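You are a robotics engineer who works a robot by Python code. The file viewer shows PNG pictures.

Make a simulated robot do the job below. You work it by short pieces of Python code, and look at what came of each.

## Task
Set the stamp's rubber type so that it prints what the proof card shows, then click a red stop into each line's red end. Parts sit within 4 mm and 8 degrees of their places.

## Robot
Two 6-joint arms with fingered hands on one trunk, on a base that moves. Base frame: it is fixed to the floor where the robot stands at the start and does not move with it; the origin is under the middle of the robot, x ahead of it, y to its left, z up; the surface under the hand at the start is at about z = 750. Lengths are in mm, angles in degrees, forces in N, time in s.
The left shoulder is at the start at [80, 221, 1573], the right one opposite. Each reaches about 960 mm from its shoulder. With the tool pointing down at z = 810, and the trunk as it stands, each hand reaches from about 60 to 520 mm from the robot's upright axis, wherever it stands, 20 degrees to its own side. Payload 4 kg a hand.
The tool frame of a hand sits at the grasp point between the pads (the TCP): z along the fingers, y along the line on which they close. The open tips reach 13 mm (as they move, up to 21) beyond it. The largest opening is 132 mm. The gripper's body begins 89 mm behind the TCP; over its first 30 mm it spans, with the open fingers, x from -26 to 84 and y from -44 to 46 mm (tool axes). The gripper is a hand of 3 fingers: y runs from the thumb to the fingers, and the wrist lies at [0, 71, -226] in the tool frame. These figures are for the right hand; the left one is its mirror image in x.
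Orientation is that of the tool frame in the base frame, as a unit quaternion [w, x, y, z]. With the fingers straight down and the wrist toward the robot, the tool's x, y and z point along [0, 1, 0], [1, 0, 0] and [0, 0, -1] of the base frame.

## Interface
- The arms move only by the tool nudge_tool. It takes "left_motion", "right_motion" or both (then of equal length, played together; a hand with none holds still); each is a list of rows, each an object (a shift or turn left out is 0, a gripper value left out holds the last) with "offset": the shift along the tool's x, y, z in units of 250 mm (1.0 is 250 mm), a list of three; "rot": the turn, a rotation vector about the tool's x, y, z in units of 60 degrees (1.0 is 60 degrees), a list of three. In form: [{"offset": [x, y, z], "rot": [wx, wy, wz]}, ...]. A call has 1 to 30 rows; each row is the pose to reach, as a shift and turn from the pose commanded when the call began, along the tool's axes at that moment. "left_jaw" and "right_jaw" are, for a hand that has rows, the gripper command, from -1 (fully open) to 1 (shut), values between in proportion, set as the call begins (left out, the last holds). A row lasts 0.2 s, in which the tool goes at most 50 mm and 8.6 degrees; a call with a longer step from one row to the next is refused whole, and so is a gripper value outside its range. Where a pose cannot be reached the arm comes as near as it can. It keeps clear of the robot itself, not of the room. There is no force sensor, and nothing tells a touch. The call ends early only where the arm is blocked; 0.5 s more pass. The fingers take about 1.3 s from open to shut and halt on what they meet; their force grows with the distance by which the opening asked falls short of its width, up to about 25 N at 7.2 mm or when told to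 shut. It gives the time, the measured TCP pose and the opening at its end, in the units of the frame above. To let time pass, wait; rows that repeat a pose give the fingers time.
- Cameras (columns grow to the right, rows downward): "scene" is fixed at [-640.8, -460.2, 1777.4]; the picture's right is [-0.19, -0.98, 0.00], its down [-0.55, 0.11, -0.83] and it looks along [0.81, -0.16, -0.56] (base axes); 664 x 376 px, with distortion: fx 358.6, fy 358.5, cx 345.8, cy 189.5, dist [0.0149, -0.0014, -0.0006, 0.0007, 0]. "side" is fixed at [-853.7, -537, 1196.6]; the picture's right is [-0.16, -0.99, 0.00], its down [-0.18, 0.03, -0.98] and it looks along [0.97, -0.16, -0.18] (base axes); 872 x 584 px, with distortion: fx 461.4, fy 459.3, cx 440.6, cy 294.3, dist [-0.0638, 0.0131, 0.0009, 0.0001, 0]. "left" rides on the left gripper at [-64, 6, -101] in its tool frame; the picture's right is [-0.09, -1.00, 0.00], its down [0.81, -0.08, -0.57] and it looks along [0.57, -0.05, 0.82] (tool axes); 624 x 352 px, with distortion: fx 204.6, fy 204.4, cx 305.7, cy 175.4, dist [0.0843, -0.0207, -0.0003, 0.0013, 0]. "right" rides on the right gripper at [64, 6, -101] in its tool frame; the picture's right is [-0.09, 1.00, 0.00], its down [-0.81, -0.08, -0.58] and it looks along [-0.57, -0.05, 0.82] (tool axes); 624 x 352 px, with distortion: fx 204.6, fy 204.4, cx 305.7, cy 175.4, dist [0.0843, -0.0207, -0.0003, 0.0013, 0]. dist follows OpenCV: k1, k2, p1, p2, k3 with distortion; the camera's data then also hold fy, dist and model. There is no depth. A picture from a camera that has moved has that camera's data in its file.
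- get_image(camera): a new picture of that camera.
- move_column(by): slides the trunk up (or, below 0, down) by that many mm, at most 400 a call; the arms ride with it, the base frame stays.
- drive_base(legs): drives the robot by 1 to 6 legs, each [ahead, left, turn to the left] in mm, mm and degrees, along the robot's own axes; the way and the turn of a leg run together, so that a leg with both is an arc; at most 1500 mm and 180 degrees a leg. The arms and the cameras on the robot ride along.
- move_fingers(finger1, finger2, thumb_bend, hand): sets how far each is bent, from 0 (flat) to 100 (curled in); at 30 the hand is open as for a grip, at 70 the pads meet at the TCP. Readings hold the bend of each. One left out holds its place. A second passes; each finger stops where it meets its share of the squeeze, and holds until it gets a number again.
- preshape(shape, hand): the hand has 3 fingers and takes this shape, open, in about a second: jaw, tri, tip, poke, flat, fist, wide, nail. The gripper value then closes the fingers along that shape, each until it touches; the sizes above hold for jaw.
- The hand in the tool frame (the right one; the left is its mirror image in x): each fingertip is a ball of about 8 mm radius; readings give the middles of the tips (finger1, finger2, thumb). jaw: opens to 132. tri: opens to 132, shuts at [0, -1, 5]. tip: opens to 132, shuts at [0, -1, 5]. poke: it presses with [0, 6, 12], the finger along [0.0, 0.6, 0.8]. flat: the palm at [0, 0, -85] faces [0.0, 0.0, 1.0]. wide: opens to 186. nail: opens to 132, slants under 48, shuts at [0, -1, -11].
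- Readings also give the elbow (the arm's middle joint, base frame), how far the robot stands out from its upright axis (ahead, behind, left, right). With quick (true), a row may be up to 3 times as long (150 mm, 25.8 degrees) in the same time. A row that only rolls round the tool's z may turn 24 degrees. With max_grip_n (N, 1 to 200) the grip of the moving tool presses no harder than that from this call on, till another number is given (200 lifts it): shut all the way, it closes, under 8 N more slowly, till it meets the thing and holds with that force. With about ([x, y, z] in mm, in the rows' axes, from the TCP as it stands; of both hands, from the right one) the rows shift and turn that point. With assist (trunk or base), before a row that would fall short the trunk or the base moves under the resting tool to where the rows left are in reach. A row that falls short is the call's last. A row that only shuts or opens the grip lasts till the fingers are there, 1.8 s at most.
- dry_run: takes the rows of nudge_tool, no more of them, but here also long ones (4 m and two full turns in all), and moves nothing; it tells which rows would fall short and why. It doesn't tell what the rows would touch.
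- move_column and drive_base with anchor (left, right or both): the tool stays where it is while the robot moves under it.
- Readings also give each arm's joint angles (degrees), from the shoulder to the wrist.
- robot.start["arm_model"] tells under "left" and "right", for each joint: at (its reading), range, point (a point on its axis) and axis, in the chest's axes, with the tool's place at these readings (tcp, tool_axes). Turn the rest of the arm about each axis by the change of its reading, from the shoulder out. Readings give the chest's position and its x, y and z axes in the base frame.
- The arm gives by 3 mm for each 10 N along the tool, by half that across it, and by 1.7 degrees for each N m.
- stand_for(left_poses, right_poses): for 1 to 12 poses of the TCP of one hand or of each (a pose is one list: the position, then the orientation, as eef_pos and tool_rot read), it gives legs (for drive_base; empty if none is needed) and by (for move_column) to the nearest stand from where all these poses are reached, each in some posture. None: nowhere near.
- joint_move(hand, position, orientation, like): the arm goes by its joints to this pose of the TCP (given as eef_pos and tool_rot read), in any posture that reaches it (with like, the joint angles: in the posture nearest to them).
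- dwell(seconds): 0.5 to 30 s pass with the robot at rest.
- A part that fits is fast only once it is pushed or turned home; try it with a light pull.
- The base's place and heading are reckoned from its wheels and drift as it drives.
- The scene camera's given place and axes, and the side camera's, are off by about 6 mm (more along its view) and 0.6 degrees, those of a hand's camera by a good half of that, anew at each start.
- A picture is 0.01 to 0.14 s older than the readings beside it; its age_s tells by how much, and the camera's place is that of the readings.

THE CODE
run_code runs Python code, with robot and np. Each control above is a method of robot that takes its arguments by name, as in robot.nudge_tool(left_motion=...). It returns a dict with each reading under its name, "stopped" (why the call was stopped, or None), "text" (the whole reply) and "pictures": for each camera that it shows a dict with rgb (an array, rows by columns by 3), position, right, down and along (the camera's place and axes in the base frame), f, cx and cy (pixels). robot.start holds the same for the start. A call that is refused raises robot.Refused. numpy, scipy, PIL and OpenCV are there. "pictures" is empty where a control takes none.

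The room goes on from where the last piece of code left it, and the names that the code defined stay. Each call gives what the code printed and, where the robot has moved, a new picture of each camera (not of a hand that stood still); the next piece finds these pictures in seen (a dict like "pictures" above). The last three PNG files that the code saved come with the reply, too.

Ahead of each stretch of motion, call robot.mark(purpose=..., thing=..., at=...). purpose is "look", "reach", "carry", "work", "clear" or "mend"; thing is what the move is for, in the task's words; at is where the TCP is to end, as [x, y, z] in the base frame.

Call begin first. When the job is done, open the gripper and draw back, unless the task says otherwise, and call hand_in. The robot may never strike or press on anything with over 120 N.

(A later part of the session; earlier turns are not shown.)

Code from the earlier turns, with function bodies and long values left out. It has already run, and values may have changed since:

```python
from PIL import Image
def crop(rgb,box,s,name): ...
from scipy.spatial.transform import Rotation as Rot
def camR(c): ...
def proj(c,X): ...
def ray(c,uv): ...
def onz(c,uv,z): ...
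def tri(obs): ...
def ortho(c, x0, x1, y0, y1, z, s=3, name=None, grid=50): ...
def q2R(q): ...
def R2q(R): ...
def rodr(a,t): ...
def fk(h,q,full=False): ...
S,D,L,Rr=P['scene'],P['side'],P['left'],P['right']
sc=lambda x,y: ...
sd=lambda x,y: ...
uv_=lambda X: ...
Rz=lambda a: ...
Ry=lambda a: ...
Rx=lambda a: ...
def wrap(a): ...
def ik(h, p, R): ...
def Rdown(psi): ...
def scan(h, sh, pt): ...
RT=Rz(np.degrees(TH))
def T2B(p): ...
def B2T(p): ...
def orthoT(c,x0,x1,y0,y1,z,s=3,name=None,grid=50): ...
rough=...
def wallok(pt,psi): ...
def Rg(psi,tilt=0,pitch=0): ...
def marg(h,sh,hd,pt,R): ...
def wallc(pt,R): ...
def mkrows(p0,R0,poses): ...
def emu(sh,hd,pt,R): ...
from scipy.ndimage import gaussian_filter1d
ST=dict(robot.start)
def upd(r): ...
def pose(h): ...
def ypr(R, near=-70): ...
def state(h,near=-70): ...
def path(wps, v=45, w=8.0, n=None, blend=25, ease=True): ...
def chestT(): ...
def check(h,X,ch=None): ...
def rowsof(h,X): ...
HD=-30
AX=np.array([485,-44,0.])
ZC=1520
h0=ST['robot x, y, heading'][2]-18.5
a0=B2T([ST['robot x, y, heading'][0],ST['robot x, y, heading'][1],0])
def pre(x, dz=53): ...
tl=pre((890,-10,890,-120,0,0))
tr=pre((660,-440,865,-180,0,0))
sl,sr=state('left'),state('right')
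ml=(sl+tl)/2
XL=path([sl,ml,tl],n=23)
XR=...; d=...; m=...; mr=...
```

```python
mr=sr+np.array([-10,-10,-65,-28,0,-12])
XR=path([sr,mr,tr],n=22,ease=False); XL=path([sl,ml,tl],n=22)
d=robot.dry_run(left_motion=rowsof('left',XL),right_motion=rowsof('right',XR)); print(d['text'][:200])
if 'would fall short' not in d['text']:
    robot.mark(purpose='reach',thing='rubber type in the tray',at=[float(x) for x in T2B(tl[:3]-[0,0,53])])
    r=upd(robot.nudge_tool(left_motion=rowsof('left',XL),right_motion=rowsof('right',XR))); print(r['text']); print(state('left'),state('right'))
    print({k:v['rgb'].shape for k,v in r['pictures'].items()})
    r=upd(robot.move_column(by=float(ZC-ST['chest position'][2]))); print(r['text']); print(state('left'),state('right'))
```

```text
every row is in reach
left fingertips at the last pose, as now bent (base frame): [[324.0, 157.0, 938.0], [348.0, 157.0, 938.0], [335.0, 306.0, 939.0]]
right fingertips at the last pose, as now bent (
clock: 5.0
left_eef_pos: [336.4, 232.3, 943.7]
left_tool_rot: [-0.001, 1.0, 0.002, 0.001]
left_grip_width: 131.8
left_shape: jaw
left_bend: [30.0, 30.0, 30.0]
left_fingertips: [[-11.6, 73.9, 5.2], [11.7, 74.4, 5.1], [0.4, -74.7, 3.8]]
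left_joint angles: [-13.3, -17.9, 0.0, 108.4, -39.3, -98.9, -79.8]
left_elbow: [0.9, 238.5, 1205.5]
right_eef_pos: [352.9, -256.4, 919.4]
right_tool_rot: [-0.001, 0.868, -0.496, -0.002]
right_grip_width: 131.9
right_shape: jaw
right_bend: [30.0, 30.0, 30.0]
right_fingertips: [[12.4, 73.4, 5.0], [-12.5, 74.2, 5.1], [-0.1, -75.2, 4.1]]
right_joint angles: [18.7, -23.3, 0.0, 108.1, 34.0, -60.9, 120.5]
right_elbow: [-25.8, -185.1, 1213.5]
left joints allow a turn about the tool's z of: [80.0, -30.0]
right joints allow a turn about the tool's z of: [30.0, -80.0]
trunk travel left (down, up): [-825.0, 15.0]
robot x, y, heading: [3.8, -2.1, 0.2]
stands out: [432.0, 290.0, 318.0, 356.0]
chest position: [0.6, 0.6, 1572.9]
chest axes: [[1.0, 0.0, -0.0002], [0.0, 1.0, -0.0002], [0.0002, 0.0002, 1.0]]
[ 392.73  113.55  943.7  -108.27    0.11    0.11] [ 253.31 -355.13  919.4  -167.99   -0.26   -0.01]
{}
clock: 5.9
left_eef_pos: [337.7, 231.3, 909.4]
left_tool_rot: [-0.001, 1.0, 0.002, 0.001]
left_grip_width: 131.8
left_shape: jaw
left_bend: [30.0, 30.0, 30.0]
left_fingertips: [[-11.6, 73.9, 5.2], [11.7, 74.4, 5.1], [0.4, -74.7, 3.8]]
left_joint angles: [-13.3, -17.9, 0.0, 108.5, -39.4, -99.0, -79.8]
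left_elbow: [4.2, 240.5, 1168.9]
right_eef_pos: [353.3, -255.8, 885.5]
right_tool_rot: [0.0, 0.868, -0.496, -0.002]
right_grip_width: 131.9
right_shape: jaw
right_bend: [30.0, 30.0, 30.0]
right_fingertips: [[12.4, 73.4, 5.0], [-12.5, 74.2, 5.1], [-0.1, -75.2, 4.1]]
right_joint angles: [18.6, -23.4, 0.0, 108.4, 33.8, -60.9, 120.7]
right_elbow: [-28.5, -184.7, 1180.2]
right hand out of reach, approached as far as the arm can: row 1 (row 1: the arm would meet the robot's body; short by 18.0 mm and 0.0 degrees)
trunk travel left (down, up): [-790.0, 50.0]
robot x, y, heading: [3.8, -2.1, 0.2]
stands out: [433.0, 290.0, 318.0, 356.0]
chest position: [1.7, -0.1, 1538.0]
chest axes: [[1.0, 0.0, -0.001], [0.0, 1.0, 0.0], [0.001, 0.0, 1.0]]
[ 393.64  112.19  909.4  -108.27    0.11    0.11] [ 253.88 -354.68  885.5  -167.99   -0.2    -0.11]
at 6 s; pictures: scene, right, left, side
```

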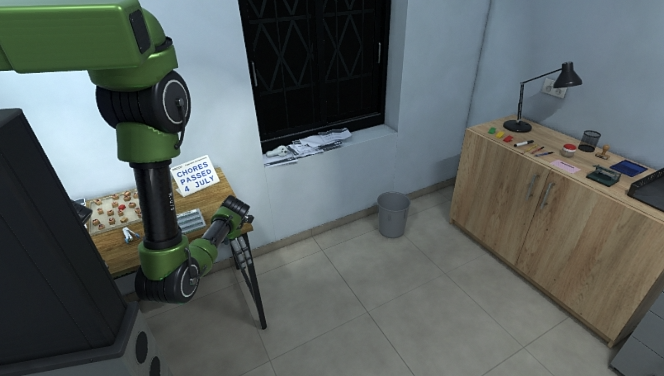

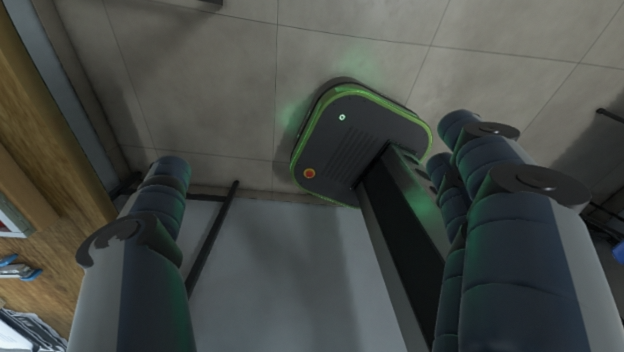

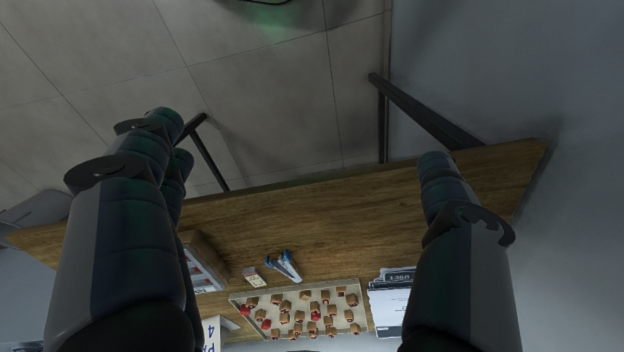

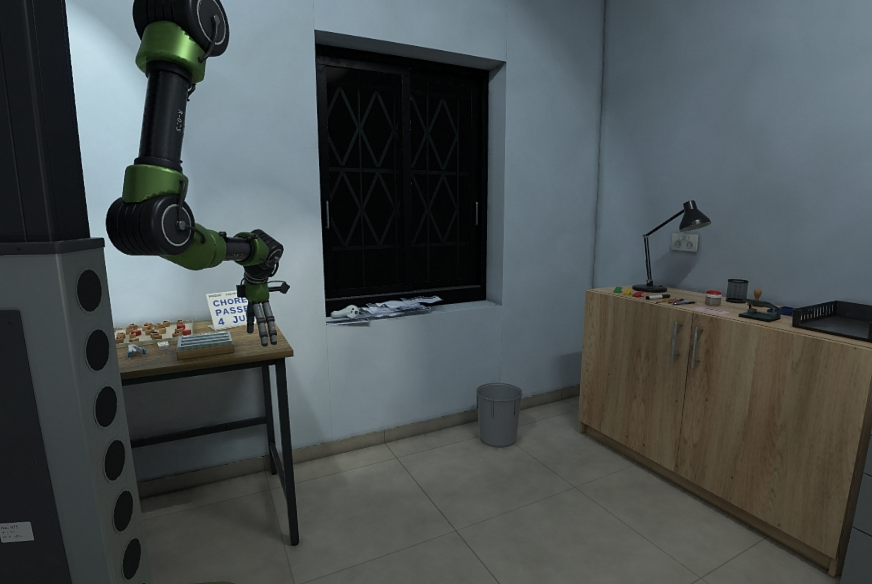

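```python
PICS={'L0':L,'R0':Rr,'L1':seen['left'],'R1':seen['right']}
crop(seen['right']['rgb'],(260,60,500,352),4,'a.png')
R1=seen['right'];L1=seen['left']
print(tri([(Rr,(110.5,68)),(R1,(389,142))]), tri([(Rr,(173,64.8)),(R1,(342,116.5))]))
print('legs',B2T(onz(L1,[(372,77),(203,116)],0)))
print('edge',B2T(onz(L1,[(536,139),(300,178),(200,197),(6,235)],750)))
res=[]
for su in range(640,700,10):
  for sv in range(40,180,15):
        sh=(su,sv,1538); hd=-30; m=[]
        for k,(u,v,a) in rough.items():
            m.append(max([marg('left',sh,hd,(u,v,778),Rg(p,t))[0] if wallc((u,v),Rg(p,t))>10 else -60 for p in (a,a+180) for t in ((0,-8,8) if k=='Y' else (0,))]))
        m2=[min(marg('left',sh,hd,(u,v,z),Rg(p))[0] for u in (630,720) for v in (-160,-290) for z in (800,850)) for p in (0,180)]
        res.append((min(min(m),min(m2)),min(m),m2[0],m2[1],sh,[k for k,x in zip(rough,m) if x<8]))
res.sort(key=lambda r:-r[0])
for r in res[:25]: print(np.round(r[:4],1),r[4:])
```

```text
(array([ -64.08, -123.58,  254.84]), [array([0.2, 0. ]), array([0.1, 0.1])]) (array([ 146.47, -130.43,  248.12]), [array([1.8, 0.8]), array([0.6, 1.4])])
legs [[ 570.87  374.23    0.  ]
 [ 562.76 -443.85    0.  ]]
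edge [[ 520.67  392.15  750.  ]
 [ 512.47   75.78  750.  ]
 [ 512.85  -94.44  750.  ]
 [ 516.06 -463.75  750.  ]]
[ 6.   6.  19.4 16.2] ((690, 130, 1538), ['P', 'A', 'r2'])
[ 6.   6.  17.9 16.7] ((680, 115, 1538), ['P', 'A'])
[ 5.9  5.9 19.  15.7] ((690, 115, 1538), ['P', 'A'])
[ 5.9  5.9 18.6 15.1] ((690, 100, 1538), ['S1', 'P', 'A'])
[ 5.3  5.3 17.4 16.2] ((680, 100, 1538), ['S1', 'P', 'A'])
[ 3.8  3.8 16.2 17.4] ((670, 100, 1538), ['S1', 'P'])
[ 3.2  3.2 16.8 17.8] ((670, 115, 1538), ['A', 'Y', 'r2'])
[ 2.8  2.8 10.3 19.9] ((640, 40, 1538), ['S1'])
[ 2.4  2.4 15.1 18.6] ((660, 100, 1538), ['S1', 'Y'])
[ 2.1  2.1 18.2 14.5] ((690, 85, 1538), ['S1', 'P'])
[ 1.9  1.9 11.5 18.4] ((650, 40, 1538), ['S1'])
[ 1.   1.  12.8 16.9] ((660, 40, 1538), ['C', 'S1'])
[ 0.6  0.6 16.9 15.7] ((680, 85, 1538), ['S1', 'P'])
[ 0.5  0.5 18.3 17.2] ((680, 130, 1538), ['A', 'Y', 'r2'])
[ 0.   0.  14.1 15.4] ((670, 40, 1538), ['C', 'S1'])
[-0.8 -0.8 14.1 19.8] ((650, 100, 1538), ['S1', 'Y'])
[-0.9 -0.9 15.7 16.9] ((670, 85, 1538), ['S1', 'P'])
[-1.  -1.  15.5 14. ] ((680, 40, 1538), ['C', 'S1', 'S3'])
[-1.3 -1.3 15.7 19. ] ((660, 115, 1538), ['S1', 'A', 'Y', 'r2'])
[-2.  -2.  11.  20.3] ((640, 55, 1538), ['S1', 'U'])
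[-2.1 -2.1 16.9 12.7] ((690, 40, 1538), ['C', 'S1', 'S3'])
[-2.2 -2.2 14.6 18.2] ((660, 85, 1538), ['S1'])
[-3.  -3.  17.3 18.3] ((670, 130, 1538), ['A', 'Y', 'r2'])
[-3.  -3.  17.8 14. ] ((690, 70, 1538), ['S1'])
[-3.  -3.  12.2 18.8] ((650, 55, 1538), ['S1', 'U'])
at 6 s; pictures: a.png
```

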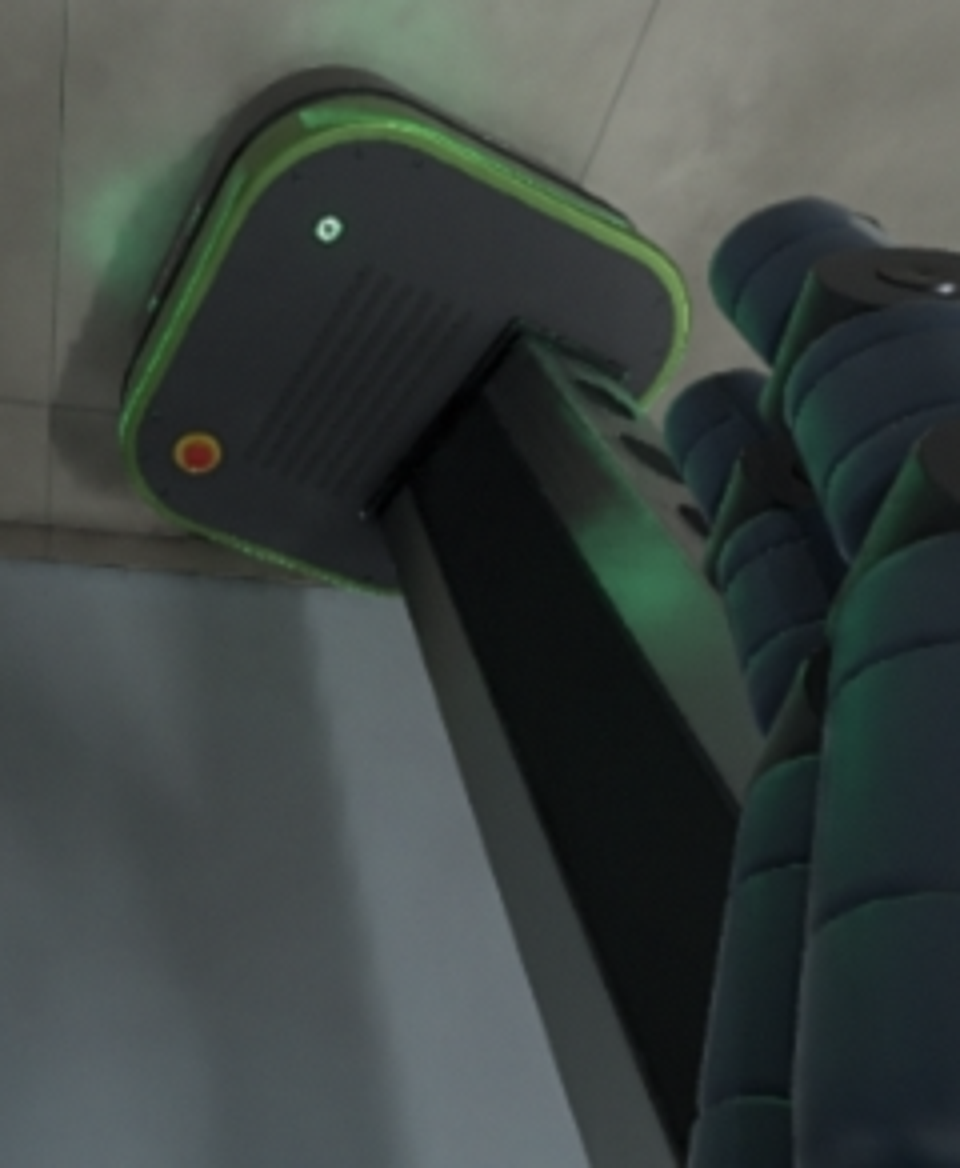

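```python
robot.mark(purpose='reach',thing='rubber type in the tray',at=[float(x) for x in T2B((897,-8,909))])
r=upd(robot.drive_base(legs=[[463,165,-11.7]])); print(r['text']); print(state('left'),state('right'))
x,y,hh=ST['robot x, y, heading']; print(B2T([x,y,0]),hh-18.5)
```

```text
clock: 9.5
left_eef_pos: [854.3, 279.5, 907.2]
left_tool_rot: [0.001, 0.995, -0.097, -0.001]
left_grip_width: 131.8
left_shape: jaw
left_bend: [30.0, 30.0, 30.0]
left_fingertips: [[-11.6, 73.9, 5.2], [11.7, 74.4, 5.1], [0.4, -74.7, 3.8]]
left_joint angles: [-13.2, -17.8, 0.0, 108.3, -39.3, -99.0, -79.9]
left_elbow: [524.2, 351.5, 1170.4]
right_eef_pos: [773.8, -203.0, 883.0]
right_tool_rot: [0.0, 0.815, -0.58, -0.002]
right_grip_width: 131.9
right_shape: jaw
right_bend: [30.0, 30.0, 30.0]
right_fingertips: [[12.4, 73.4, 5.0], [-12.5, 74.2, 5.1], [-0.1, -75.2, 4.1]]
right_joint angles: [18.7, -23.3, 0.0, 108.2, 33.9, -60.9, 120.5]
right_elbow: [413.6, -57.6, 1181.7]
trunk travel left (down, up): [-791.0, 49.0]
robot x, y, heading: [478.1, 117.3, -11.2]
stands out: [433.0, 290.0, 318.0, 356.0]
chest position: [478.7, 116.5, 1537.8]
chest axes: [[0.9807, -0.1953, -0.0015], [0.1953, 0.9808, -0.0003], [0.0015, 0.0, 1.0]]
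[ 898.84   -6.02  907.2  -119.64   -0.1    -0.13] [ 669.4  -438.04  883.   -179.38   -0.19   -0.13]
[490.61 -40.46   0.  ] -29.7
at 9 s; pictures: scene, right, left, side
```

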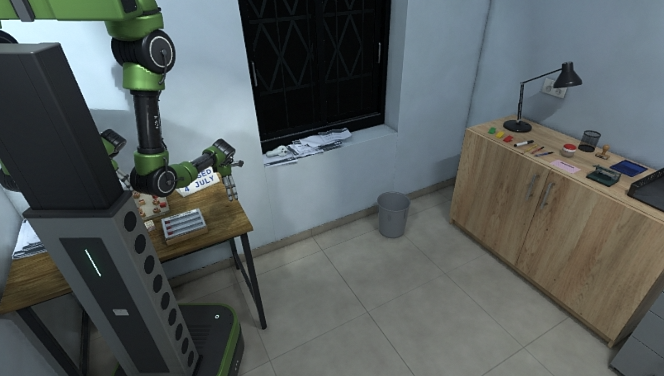

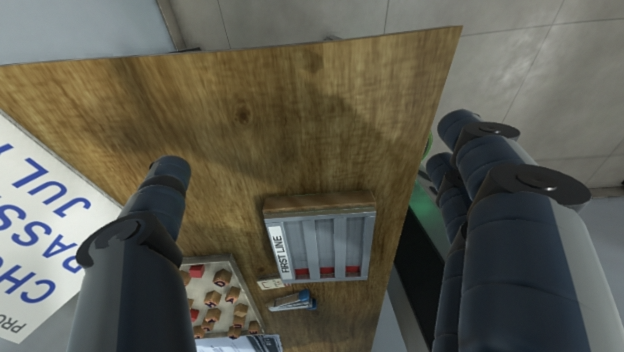

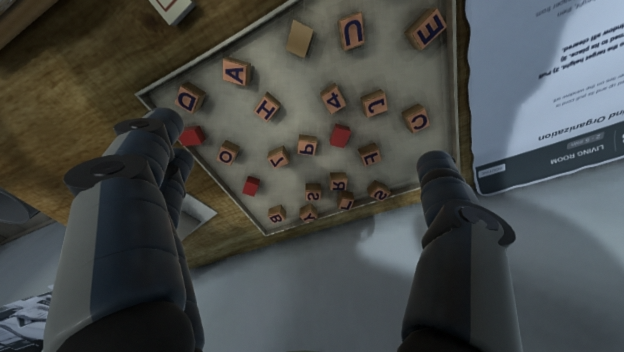

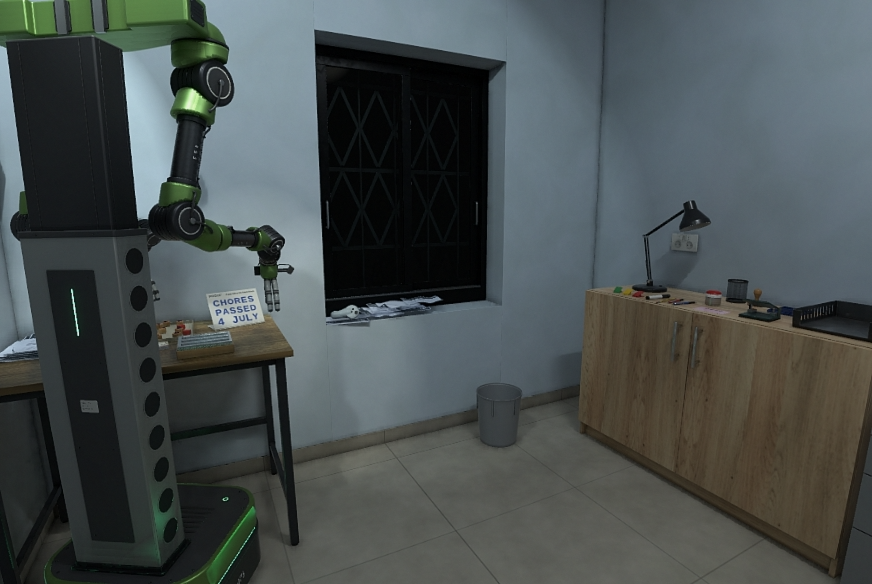

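```python
PICS['L2']=seen['left'];PICS['R2']=seen['right']
orthoT(seen['left'],800,1110,-200,150,776,3.6,'a.png')
orthoT(seen['right'],590,790,-330,-120,790,5,'b.png',grid=20)
crop(seen['right']['rgb'],(240,170,400,310),7,'c.png')
```

```text
at 9 s; pictures: a.png, b.png, c.png
```

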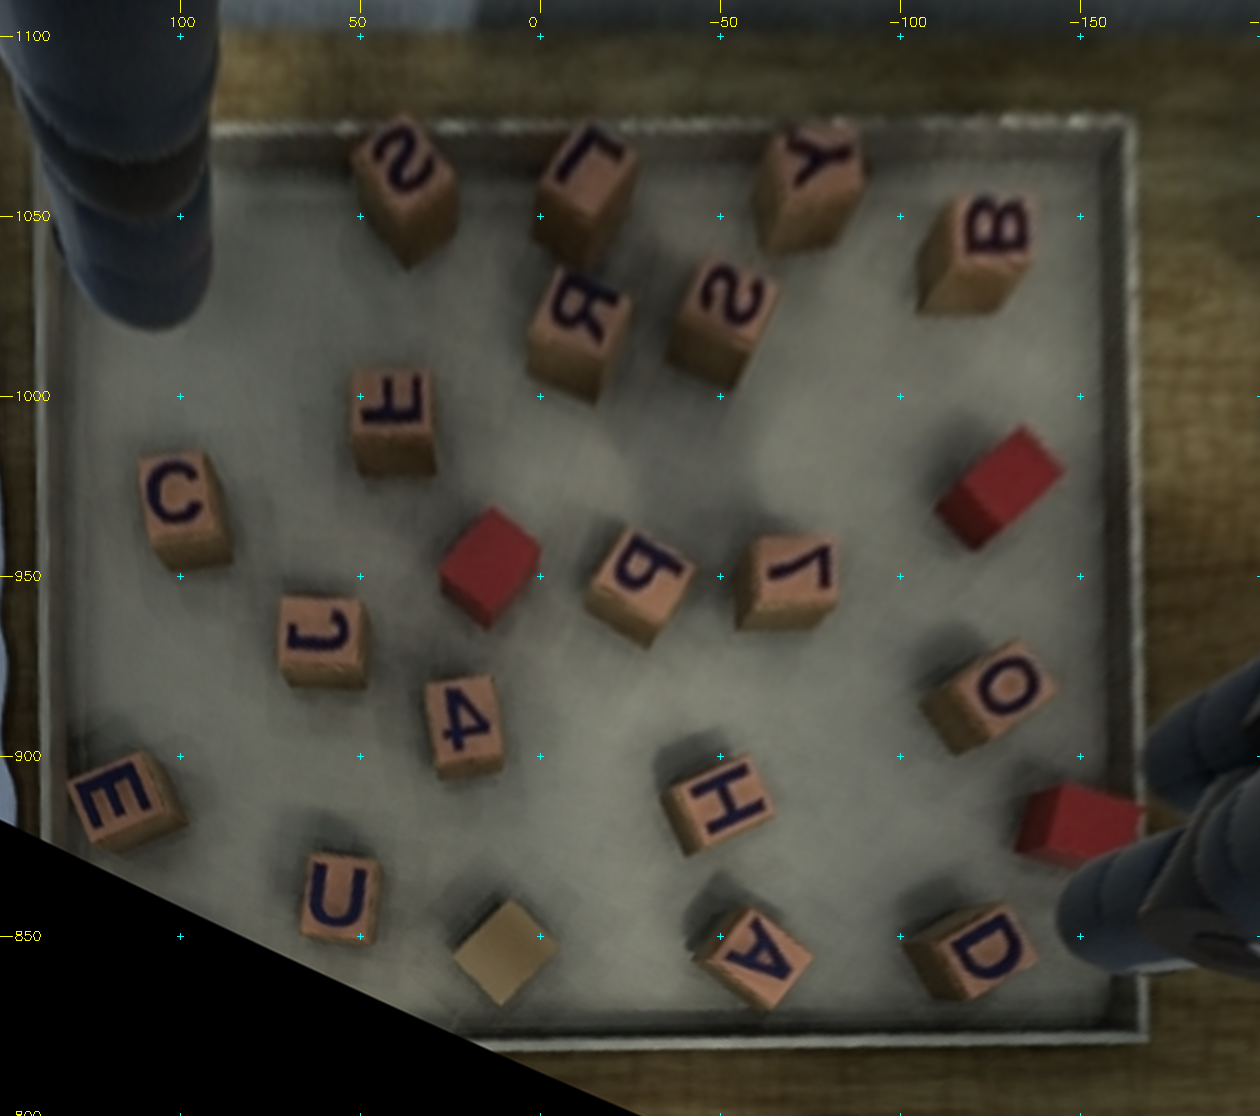

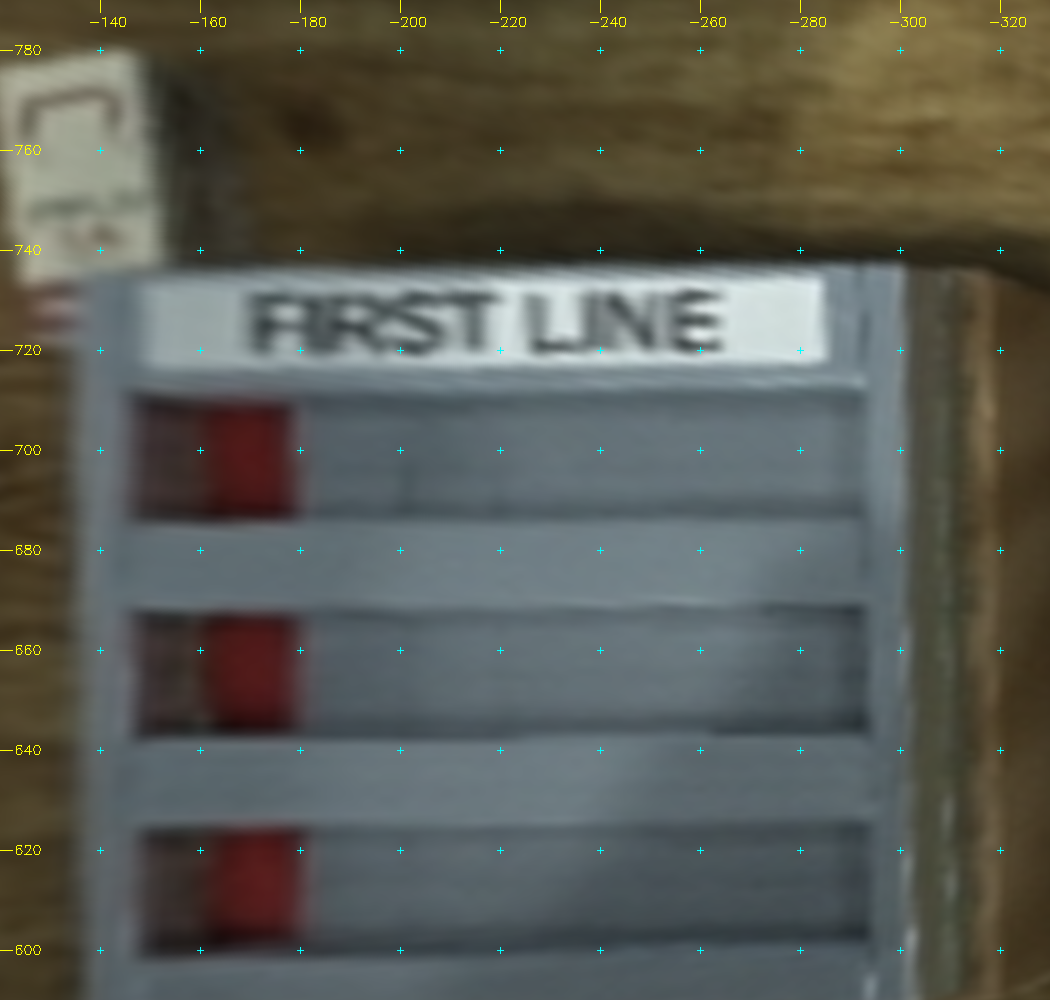

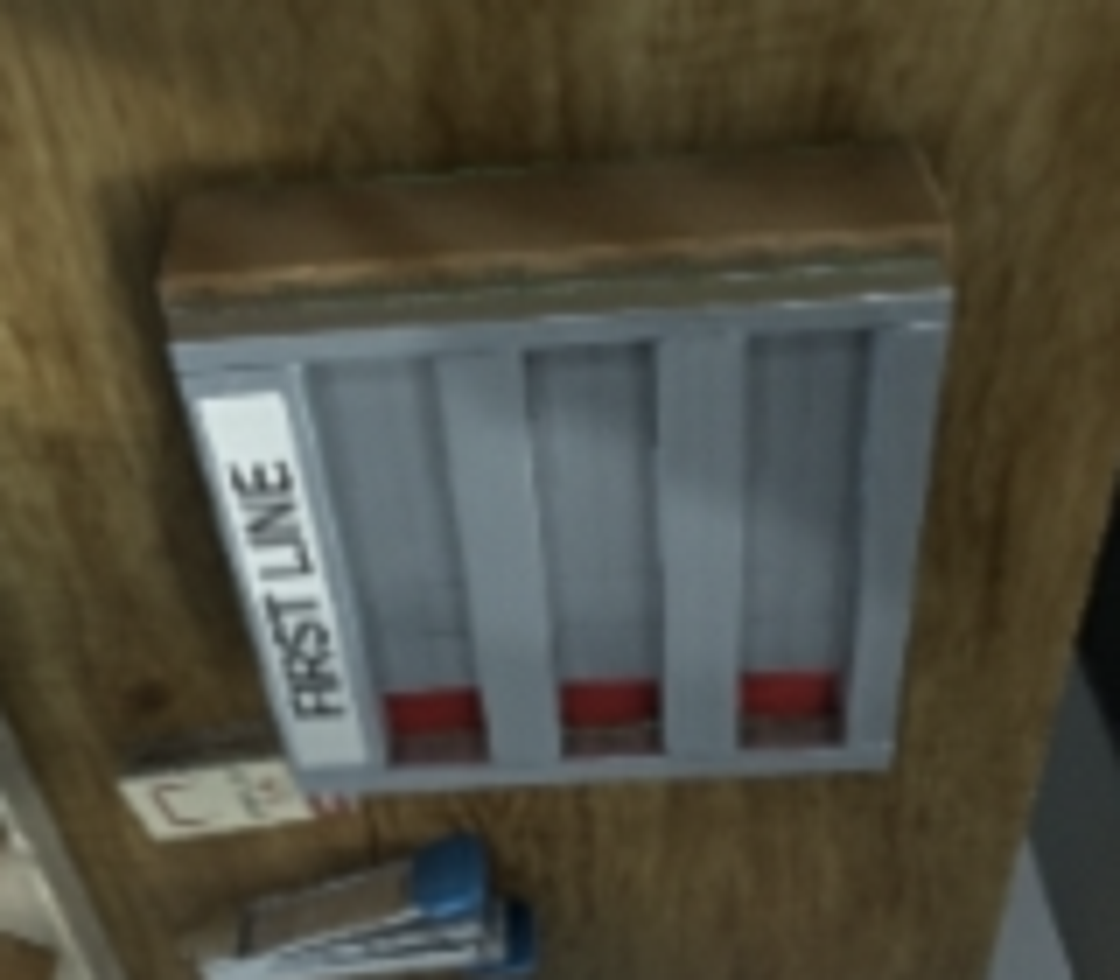

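```python
PC={'C':[972,101,187],'H':[888,-52,113],'O':[920,-130,35],'R':[1025,-12,68],'E1':[836,99,-90],'E2':[889,119,115],'S1':[1029,-53,-25],'S2':[1066,37,45],'S3':[1060,109,15],
'P':[953,-30,61],'A':[844,-61,-125],'D':[847,-125,35],'4':[910,20,8],'J':[935,60,90],'U':[861,56,-4],'L':[1065,-14,145],'Y':[1067,-78,100],'sp':[846,10,-45],'r1':[957,12,45],'r2':[979,-133,35],'r3':[882,-155,-10],
'F':[999,41,-90],'7':[952,-72,-90],'B':[1047,-127,-88]}
for k,(u,v,a) in PC.items():
    s=k.ljust(3)
    for p in (a,a+180):
        p=-60+wrap(p+60); m,q=check('left',[np.array([u,v,780,p,0,0])]); s+=f' | psi {p:5.0f} m {m[0]:4.0f} wall {wallc((u,v),Rg(p)):4.0f} q4 {q[0][3]:4.0f} q6 {q[0][5]:4.0f} q7 {q[0][6]:4.0f}'
    print(s)
for u in (612,698):
  for v in (-283,-157):
    print(u,v,[ (p,check('left',[np.array([u,v,z,p,0,0]) for z in (805,850)])[0].round().tolist()) for p in (0,-45,-90,-135,-180)])
c=seen['left']
Image.fromarray(np.hstack([orthoT(c,PC[k][0]-25,PC[k][0]+25,PC[k][1]-25,PC[k][1]+25,776,6) for k in ('A','sp','U','H')])).save('a.png')
crop(c['rgb'],(160,0,460,240),4,'b.png')
```

```text
C   | psi  -173 m   15 wall  149 q4   84 q6  -30 q7 -157 | psi     7 m    7 wall   33 q4   62 q6 -108 q7    7
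H   | psi   113 m   47 wall  162 q4   86 q6  -41 q7  116 | psi   -67 m    9 wall  159 q4   70 q6 -106 q7  -24
O   | psi    35 m   28 wall   97 q4   63 q6  -87 q7   59 | psi  -145 m   41 wall  213 q4   69 q6  -74 q7  -76
R   | psi    68 m   34 wall   20 q4   59 q6  -81 q7   65 | psi  -112 m   37 wall   77 q4   61 q6  -78 q7  -70
E1  | psi   -90 m   28 wall  239 q4   89 q6  -87 q7  -55 | psi    90 m   32 wall  207 q4   90 q6  -83 q7   61
E2  | psi   115 m   46 wall  163 q4   87 q6  -69 q7   78 | psi   -65 m   20 wall  156 q4   82 q6  -95 q7  -48
S1  | psi   -25 m    9 wall  -18 q4   31 q6  -98 q7   -0 | psi  -205 m   -7 wall   56 q4   72 q6  -29 q7  179
S2  | psi    45 m   19 wall  -41 q4   41 q6  -91 q7   41 | psi  -135 m   41 wall   59 q4   63 q6  -57 q7  -94
S3  | psi    15 m   13 wall  -54 q4   35 q6  -99 q7   12 | psi  -165 m   26 wall   69 q4   72 q6  -33 q7 -146
P   | psi    61 m   32 wall   88 q4   71 q6  -83 q7   65 | psi  -119 m   35 wall  156 q4   72 q6  -80 q7  -69
A   | psi  -125 m   27 wall  272 q4   80 q6  -88 q7  -58 | psi    55 m   37 wall  190 q4   83 q6  -78 q7   71
D   | psi    35 m   31 wall  170 q4   75 q6  -84 q7   65 | psi  -145 m   34 wall  286 q4   76 q6  -81 q7  -68
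4   | psi     8 m    8 wall   95 q4   72 q6 -107 q7   22 | psi  -172 m   45 wall  212 q4   88 q6  -40 q7 -117
J   | psi    90 m   39 wall  108 q4   80 q6  -76 q7   73 | psi   -90 m   26 wall  140 q4   77 q6  -89 q7  -58
U   | psi    -4 m    6 wall  143 q4   80 q6 -109 q7    9 | psi  -184 m   31 wall  248 q4   93 q6  -27 q7 -141
L   | psi  -215 m   30 wall   10 q4   67 q6  -33 q7  142 | psi   -35 m  -99 wall  -48 q4  nan q6  nan q7  nan
Y   | psi   100 m   33 wall  -22 q4   55 q6  -55 q7   94 | psi   -80 m  -99 wall   -4 q4  nan q6  nan q7  nan
sp  | psi   -45 m    6 wall  179 q4   79 q6 -109 q7  -11 | psi  -225 m   37 wall  220 q4   93 q6  -29 q7  134
r1  | psi    45 m   20 wall   68 q4   69 q6  -95 q7   49 | psi  -135 m   49 wall  168 q4   78 q6  -66 q7  -86
r2  | psi    35 m   28 wall   38 q4   50 q6  -86 q7   54 | psi  -145 m   39 wall  154 q4   61 q6  -69 q7  -80
r3  | psi   -10 m   14 wall  123 q4   57 q6 -101 q7   32 | psi  -190 m   55 wall  220 q4   77 q6  -49 q7 -108
F   | psi   -90 m   28 wall   76 q4   65 q6  -87 q7  -59 | psi    90 m   41 wall   44 q4   71 q6  -74 q7   76
7   | psi   -90 m   19 wall  123 q4   61 q6  -96 q7  -44 | psi    90 m   53 wall   91 q4   75 q6  -60 q7   92
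B   | psi   -88 m  -99 wall   26 q4  nan q6  nan q7  nan | psi    92 m   31 wall   -4 q4   53 q6  -55 q7   93
612 -283 [(0, [37.0, 30.0]), (-45, [16.0, 8.0]), (-90, [9.0, -2.0]), (-135, [13.0, 3.0]), (-180, [29.0, 22.0])]
612 -157 [(0, [35.0, 29.0]), (-45, [12.0, 5.0]), (-90, [2.0, -6.0]), (-135, [5.0, -2.0]), (-180, [22.0, 16.0])]
698 -283 [(0, [30.0, 23.0]), (-45, [13.0, 4.0]), (-90, [8.0, -2.0]), (-135, [15.0, 7.0]), (-180, [35.0, 29.0])]
698 -157 [(0, [25.0, 18.0]), (-45, [6.0, -1.0]), (-90, [1.0, -7.0]), (-135, [11.0, 4.0]), (-180, [33.0, 27.0])]
at 9 s; pictures: a.png, b.png
```

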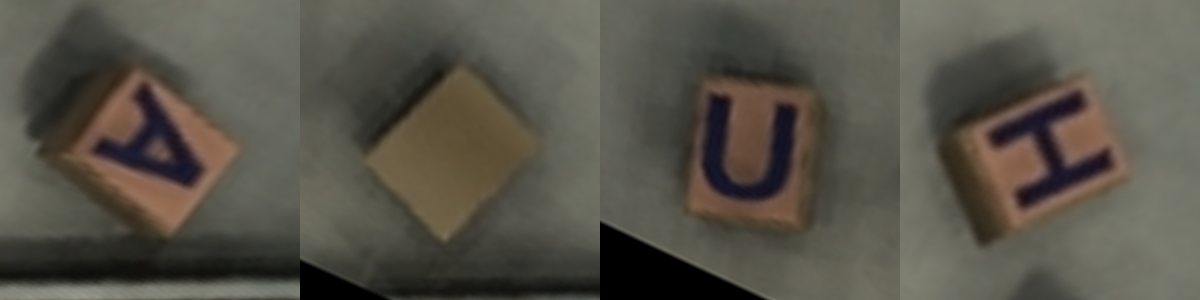

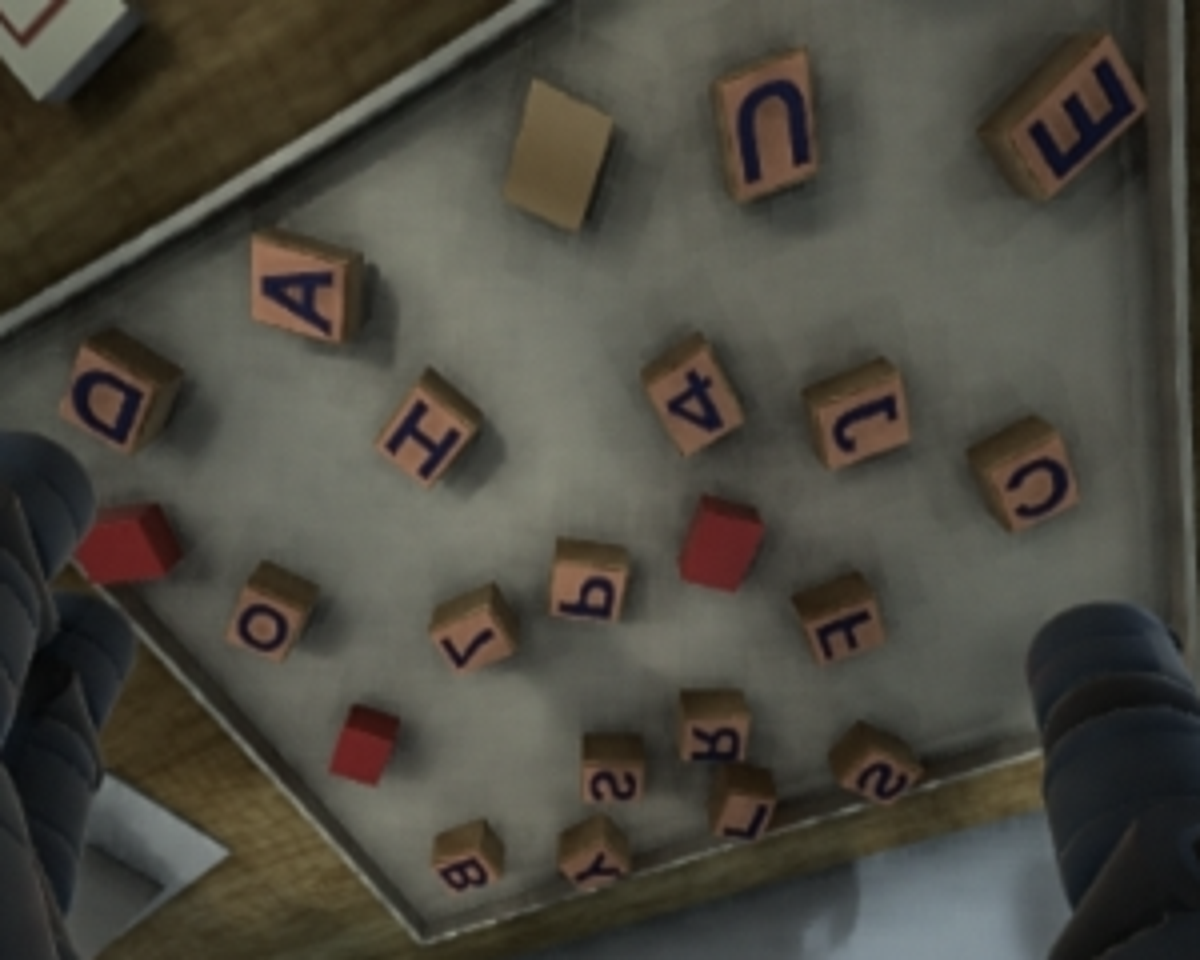

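```python
def jaw(w): return float(np.clip(1-2*w/132,-1,1))
PSI={'left':-120.,'right':-180.}
def cur(h='left'):
    s=state(h,PSI[h]); return s
def run(X,h='left',j=None,dry=True,force=False,**kw):
    m,q=check(h,X)
    if dry and not force:
        d=robot.dry_run(**{h+'_motion':rowsof(h,X[:30])})
        if 'would fall short' in d['text']:
            print('NOT RUN',m.round(),d['text'][:400]); return None
    for i in range(0,len(X),30):
        a={h+'_motion':rowsof(h,X[i:i+30])}
        if j is not None and i==0: a[h+'_jaw']=j
        r=upd(robot.nudge_tool(**a,**kw))
        PSI[h]=X[min(i+29,len(X)-1)][3]
        ex=[l for l in r['text'].split('\n') if 'short' in l or 'block' in l or 'back' in l]
        if ex: print(ex)
        if r.get('stopped') or ex: break
    s=cur(h); print('t',ST['clock'],'rows',len(X),'minmargin',m.min().round(),'err',(s-X[-1]).round(2),'open',ST[h+'_grip_width'],'chest z',ST['chest position'][2])
    return r
def mark(purpose,thing,at): robot.mark(purpose=purpose,thing=thing,at=[round(float(x),1) for x in T2B(np.array(at[:3],float))])
VIEWS=[]
def snap(tag,h='left'):
    r=robot.get_image(camera=h); c=dict(r['pictures'][h]); 
    for k,v in r.items():
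        if k!='pictures' and k not in('text','stopped'): ST[k]=v
    p,R=pose(h); c.update(tag=tag,hand=h,p=p,R=R,tips=np.array(ST[h+'_fingertips']),width=ST[h+'_grip_width'],bend=ST[h+'_bend'])
    VIEWS.append(c); return c
v0=snap('survey'); 
print(v0['R'].T@(B2T(v0['position'])-v0['p']), v0['R'].T@RT.T@camR(v0), v0['age_s'])
print(np.abs(v0['rgb'].astype(int)-PICS['L2']['rgb']).mean())
tgt=np.array([972,101,835,-173,0,0.])
mark('reach','type C',[972,101,780])
r=run(path([cur(),tgt]),j=jaw(40))
print(r['text'])
v1=snap('overC'); print(v1['R'].T@(B2T(v1['position'])-v1['p']), v1['R'].T@RT.T@camR(v1), v1['age_s'])
crop(v1['rgb'],(0,0,624,352),2,'a.png')
```

```text
[ -64.14    7.21 -101.37] [[-0.1   0.81  0.57]
 [-1.   -0.08 -0.06]
 [-0.   -0.58  0.82]] 0.025
0.93268775495338
t 11.6 rows 8 minmargin 11.0 err [-1.98  0.77  2.1   0.08  0.04  0.16] open 37.3 chest z 1538.5
clock: 11.6
left_eef_pos: [887.6, 404.3, 837.1]
left_tool_rot: [-0.001, 0.846, -0.533, 0.001]
left_grip_width: 37.3
left_shape: jaw
left_bend: [59.0, 59.0, 59.0]
left_fingertips: [[-12.3, 26.8, 5.4], [11.9, 28.1, 4.9], [0.3, -27.5, 4.3]]
left_joint angles: [24.9, -20.4, 0.0, 97.8, -12.4, -38.4, -161.1]
left_elbow: [508.1, 297.3, 1172.4]
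right_eef_pos: [773.8, -202.6, 884.7]
right_tool_rot: [-0.001, 0.815, -0.58, -0.002]
right_grip_width: 131.9
right_shape: jaw
right_bend: [30.0, 30.0, 30.0]
right_fingertips: [[12.4, 73.4, 5.0], [-12.5, 74.2, 5.1], [-0.1, -75.2, 4.1]]
right_joint angles: [18.7, -23.3, 0.0, 108.2, 33.9, -60.9, 120.4]
right_elbow: [413.6, -57.6, 1181.7]
left joints allow a turn about the tool's z of: [0.0, -140.0]
trunk travel left (down, up): [-791.0, 49.0]
robot x, y, heading: [478.0, 117.4, -11.2]
stands out: [432.0, 290.0, 434.0, 356.0]
chest position: [477.8, 117.0, 1538.5]
chest axes: [[0.9807, -0.1953, -0.0006], [0.1953, 0.9808, -0.0001], [0.0006, 0.0, 1.0]]
[-63.26   5.78 -99.36] [[-0.09  0.82  0.57]
 [-1.   -0.07 -0.05]
 [-0.   -0.57  0.82]] 0.025
at 12 s; pictures: scene, left, side, a.png
```

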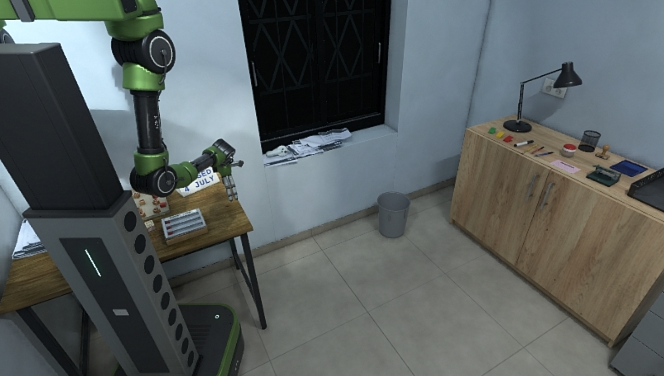

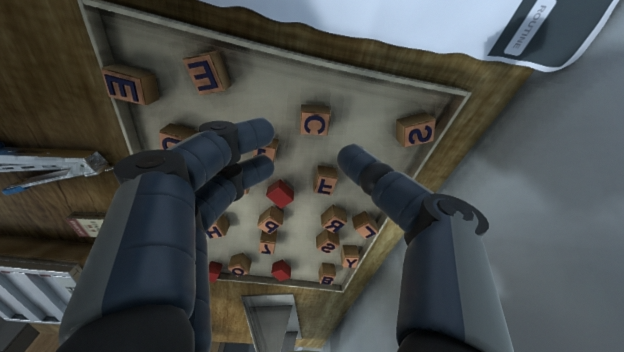

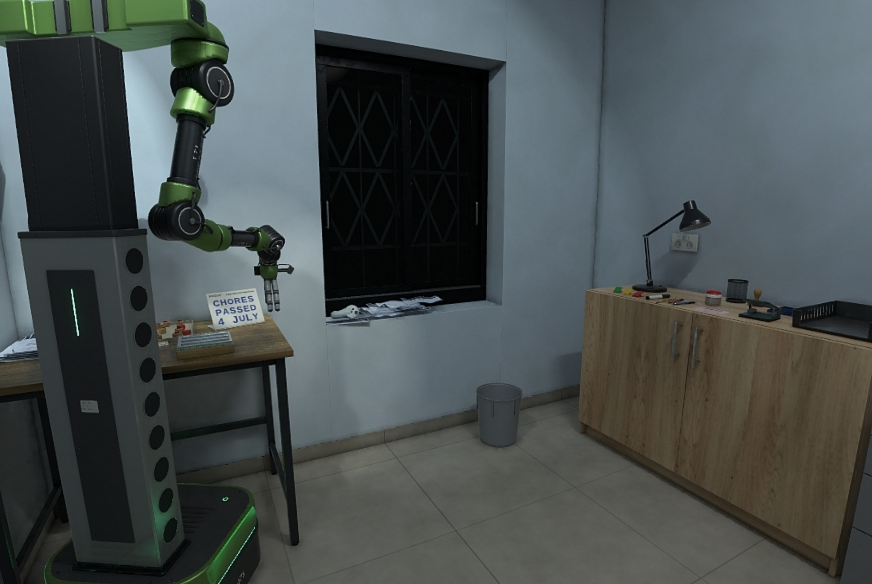

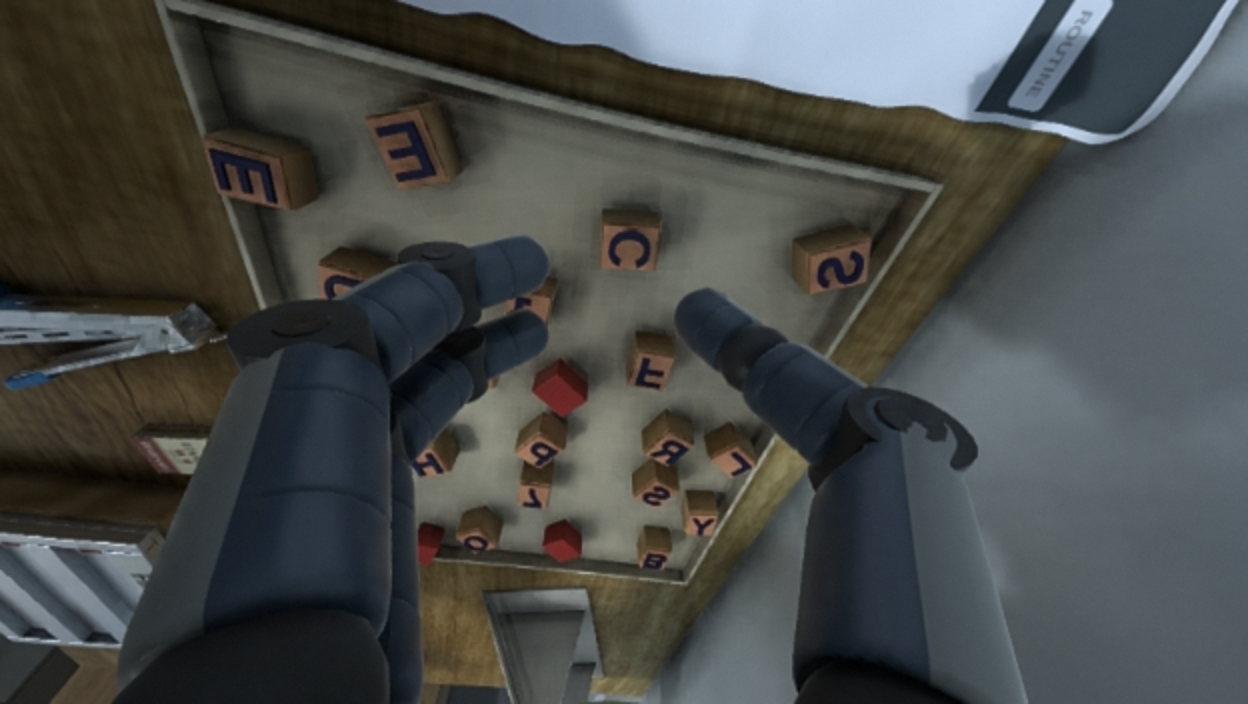

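```python
w1=snap('obs','right')
print(PICS['R2']['position'],w1['position'],PICS['R2']['along'],w1['along'],PICS['R2']['right'],w1['right'])
for c in (v0,v1): print((c['R'].T@RT.T@camR(c)).round(4).tolist())
print(np.abs(w1['rgb'].astype(int)-PICS['R2']['rgb']).mean())
crop(v1['rgb'],(190,90,500,270),4,'a.png')
orthoT(v1,800,1110,-200,150,776,3.6,'b.png')
crop(v1['rgb'],(285,90,345,150),14,'c.png')
```

```text
[ 789.5 -267.4  983.9] [ 788.2 -265.8  985.4] [-0.14  0.56 -0.82] [-0.14  0.56 -0.82] [-0.97 -0.24  0.  ] [-0.97 -0.24  0.  ]
[[-0.0958, 0.8131, 0.5741], [-0.9954, -0.0775, -0.0564], [-0.0014, -0.5769, 0.8168]]
[[-0.0915, 0.8155, 0.5715], [-0.9958, -0.074, -0.0539], [-0.0016, -0.574, 0.8189]]
4.2598005293317796
at 12 s; pictures: a.png, b.png, c.png
```

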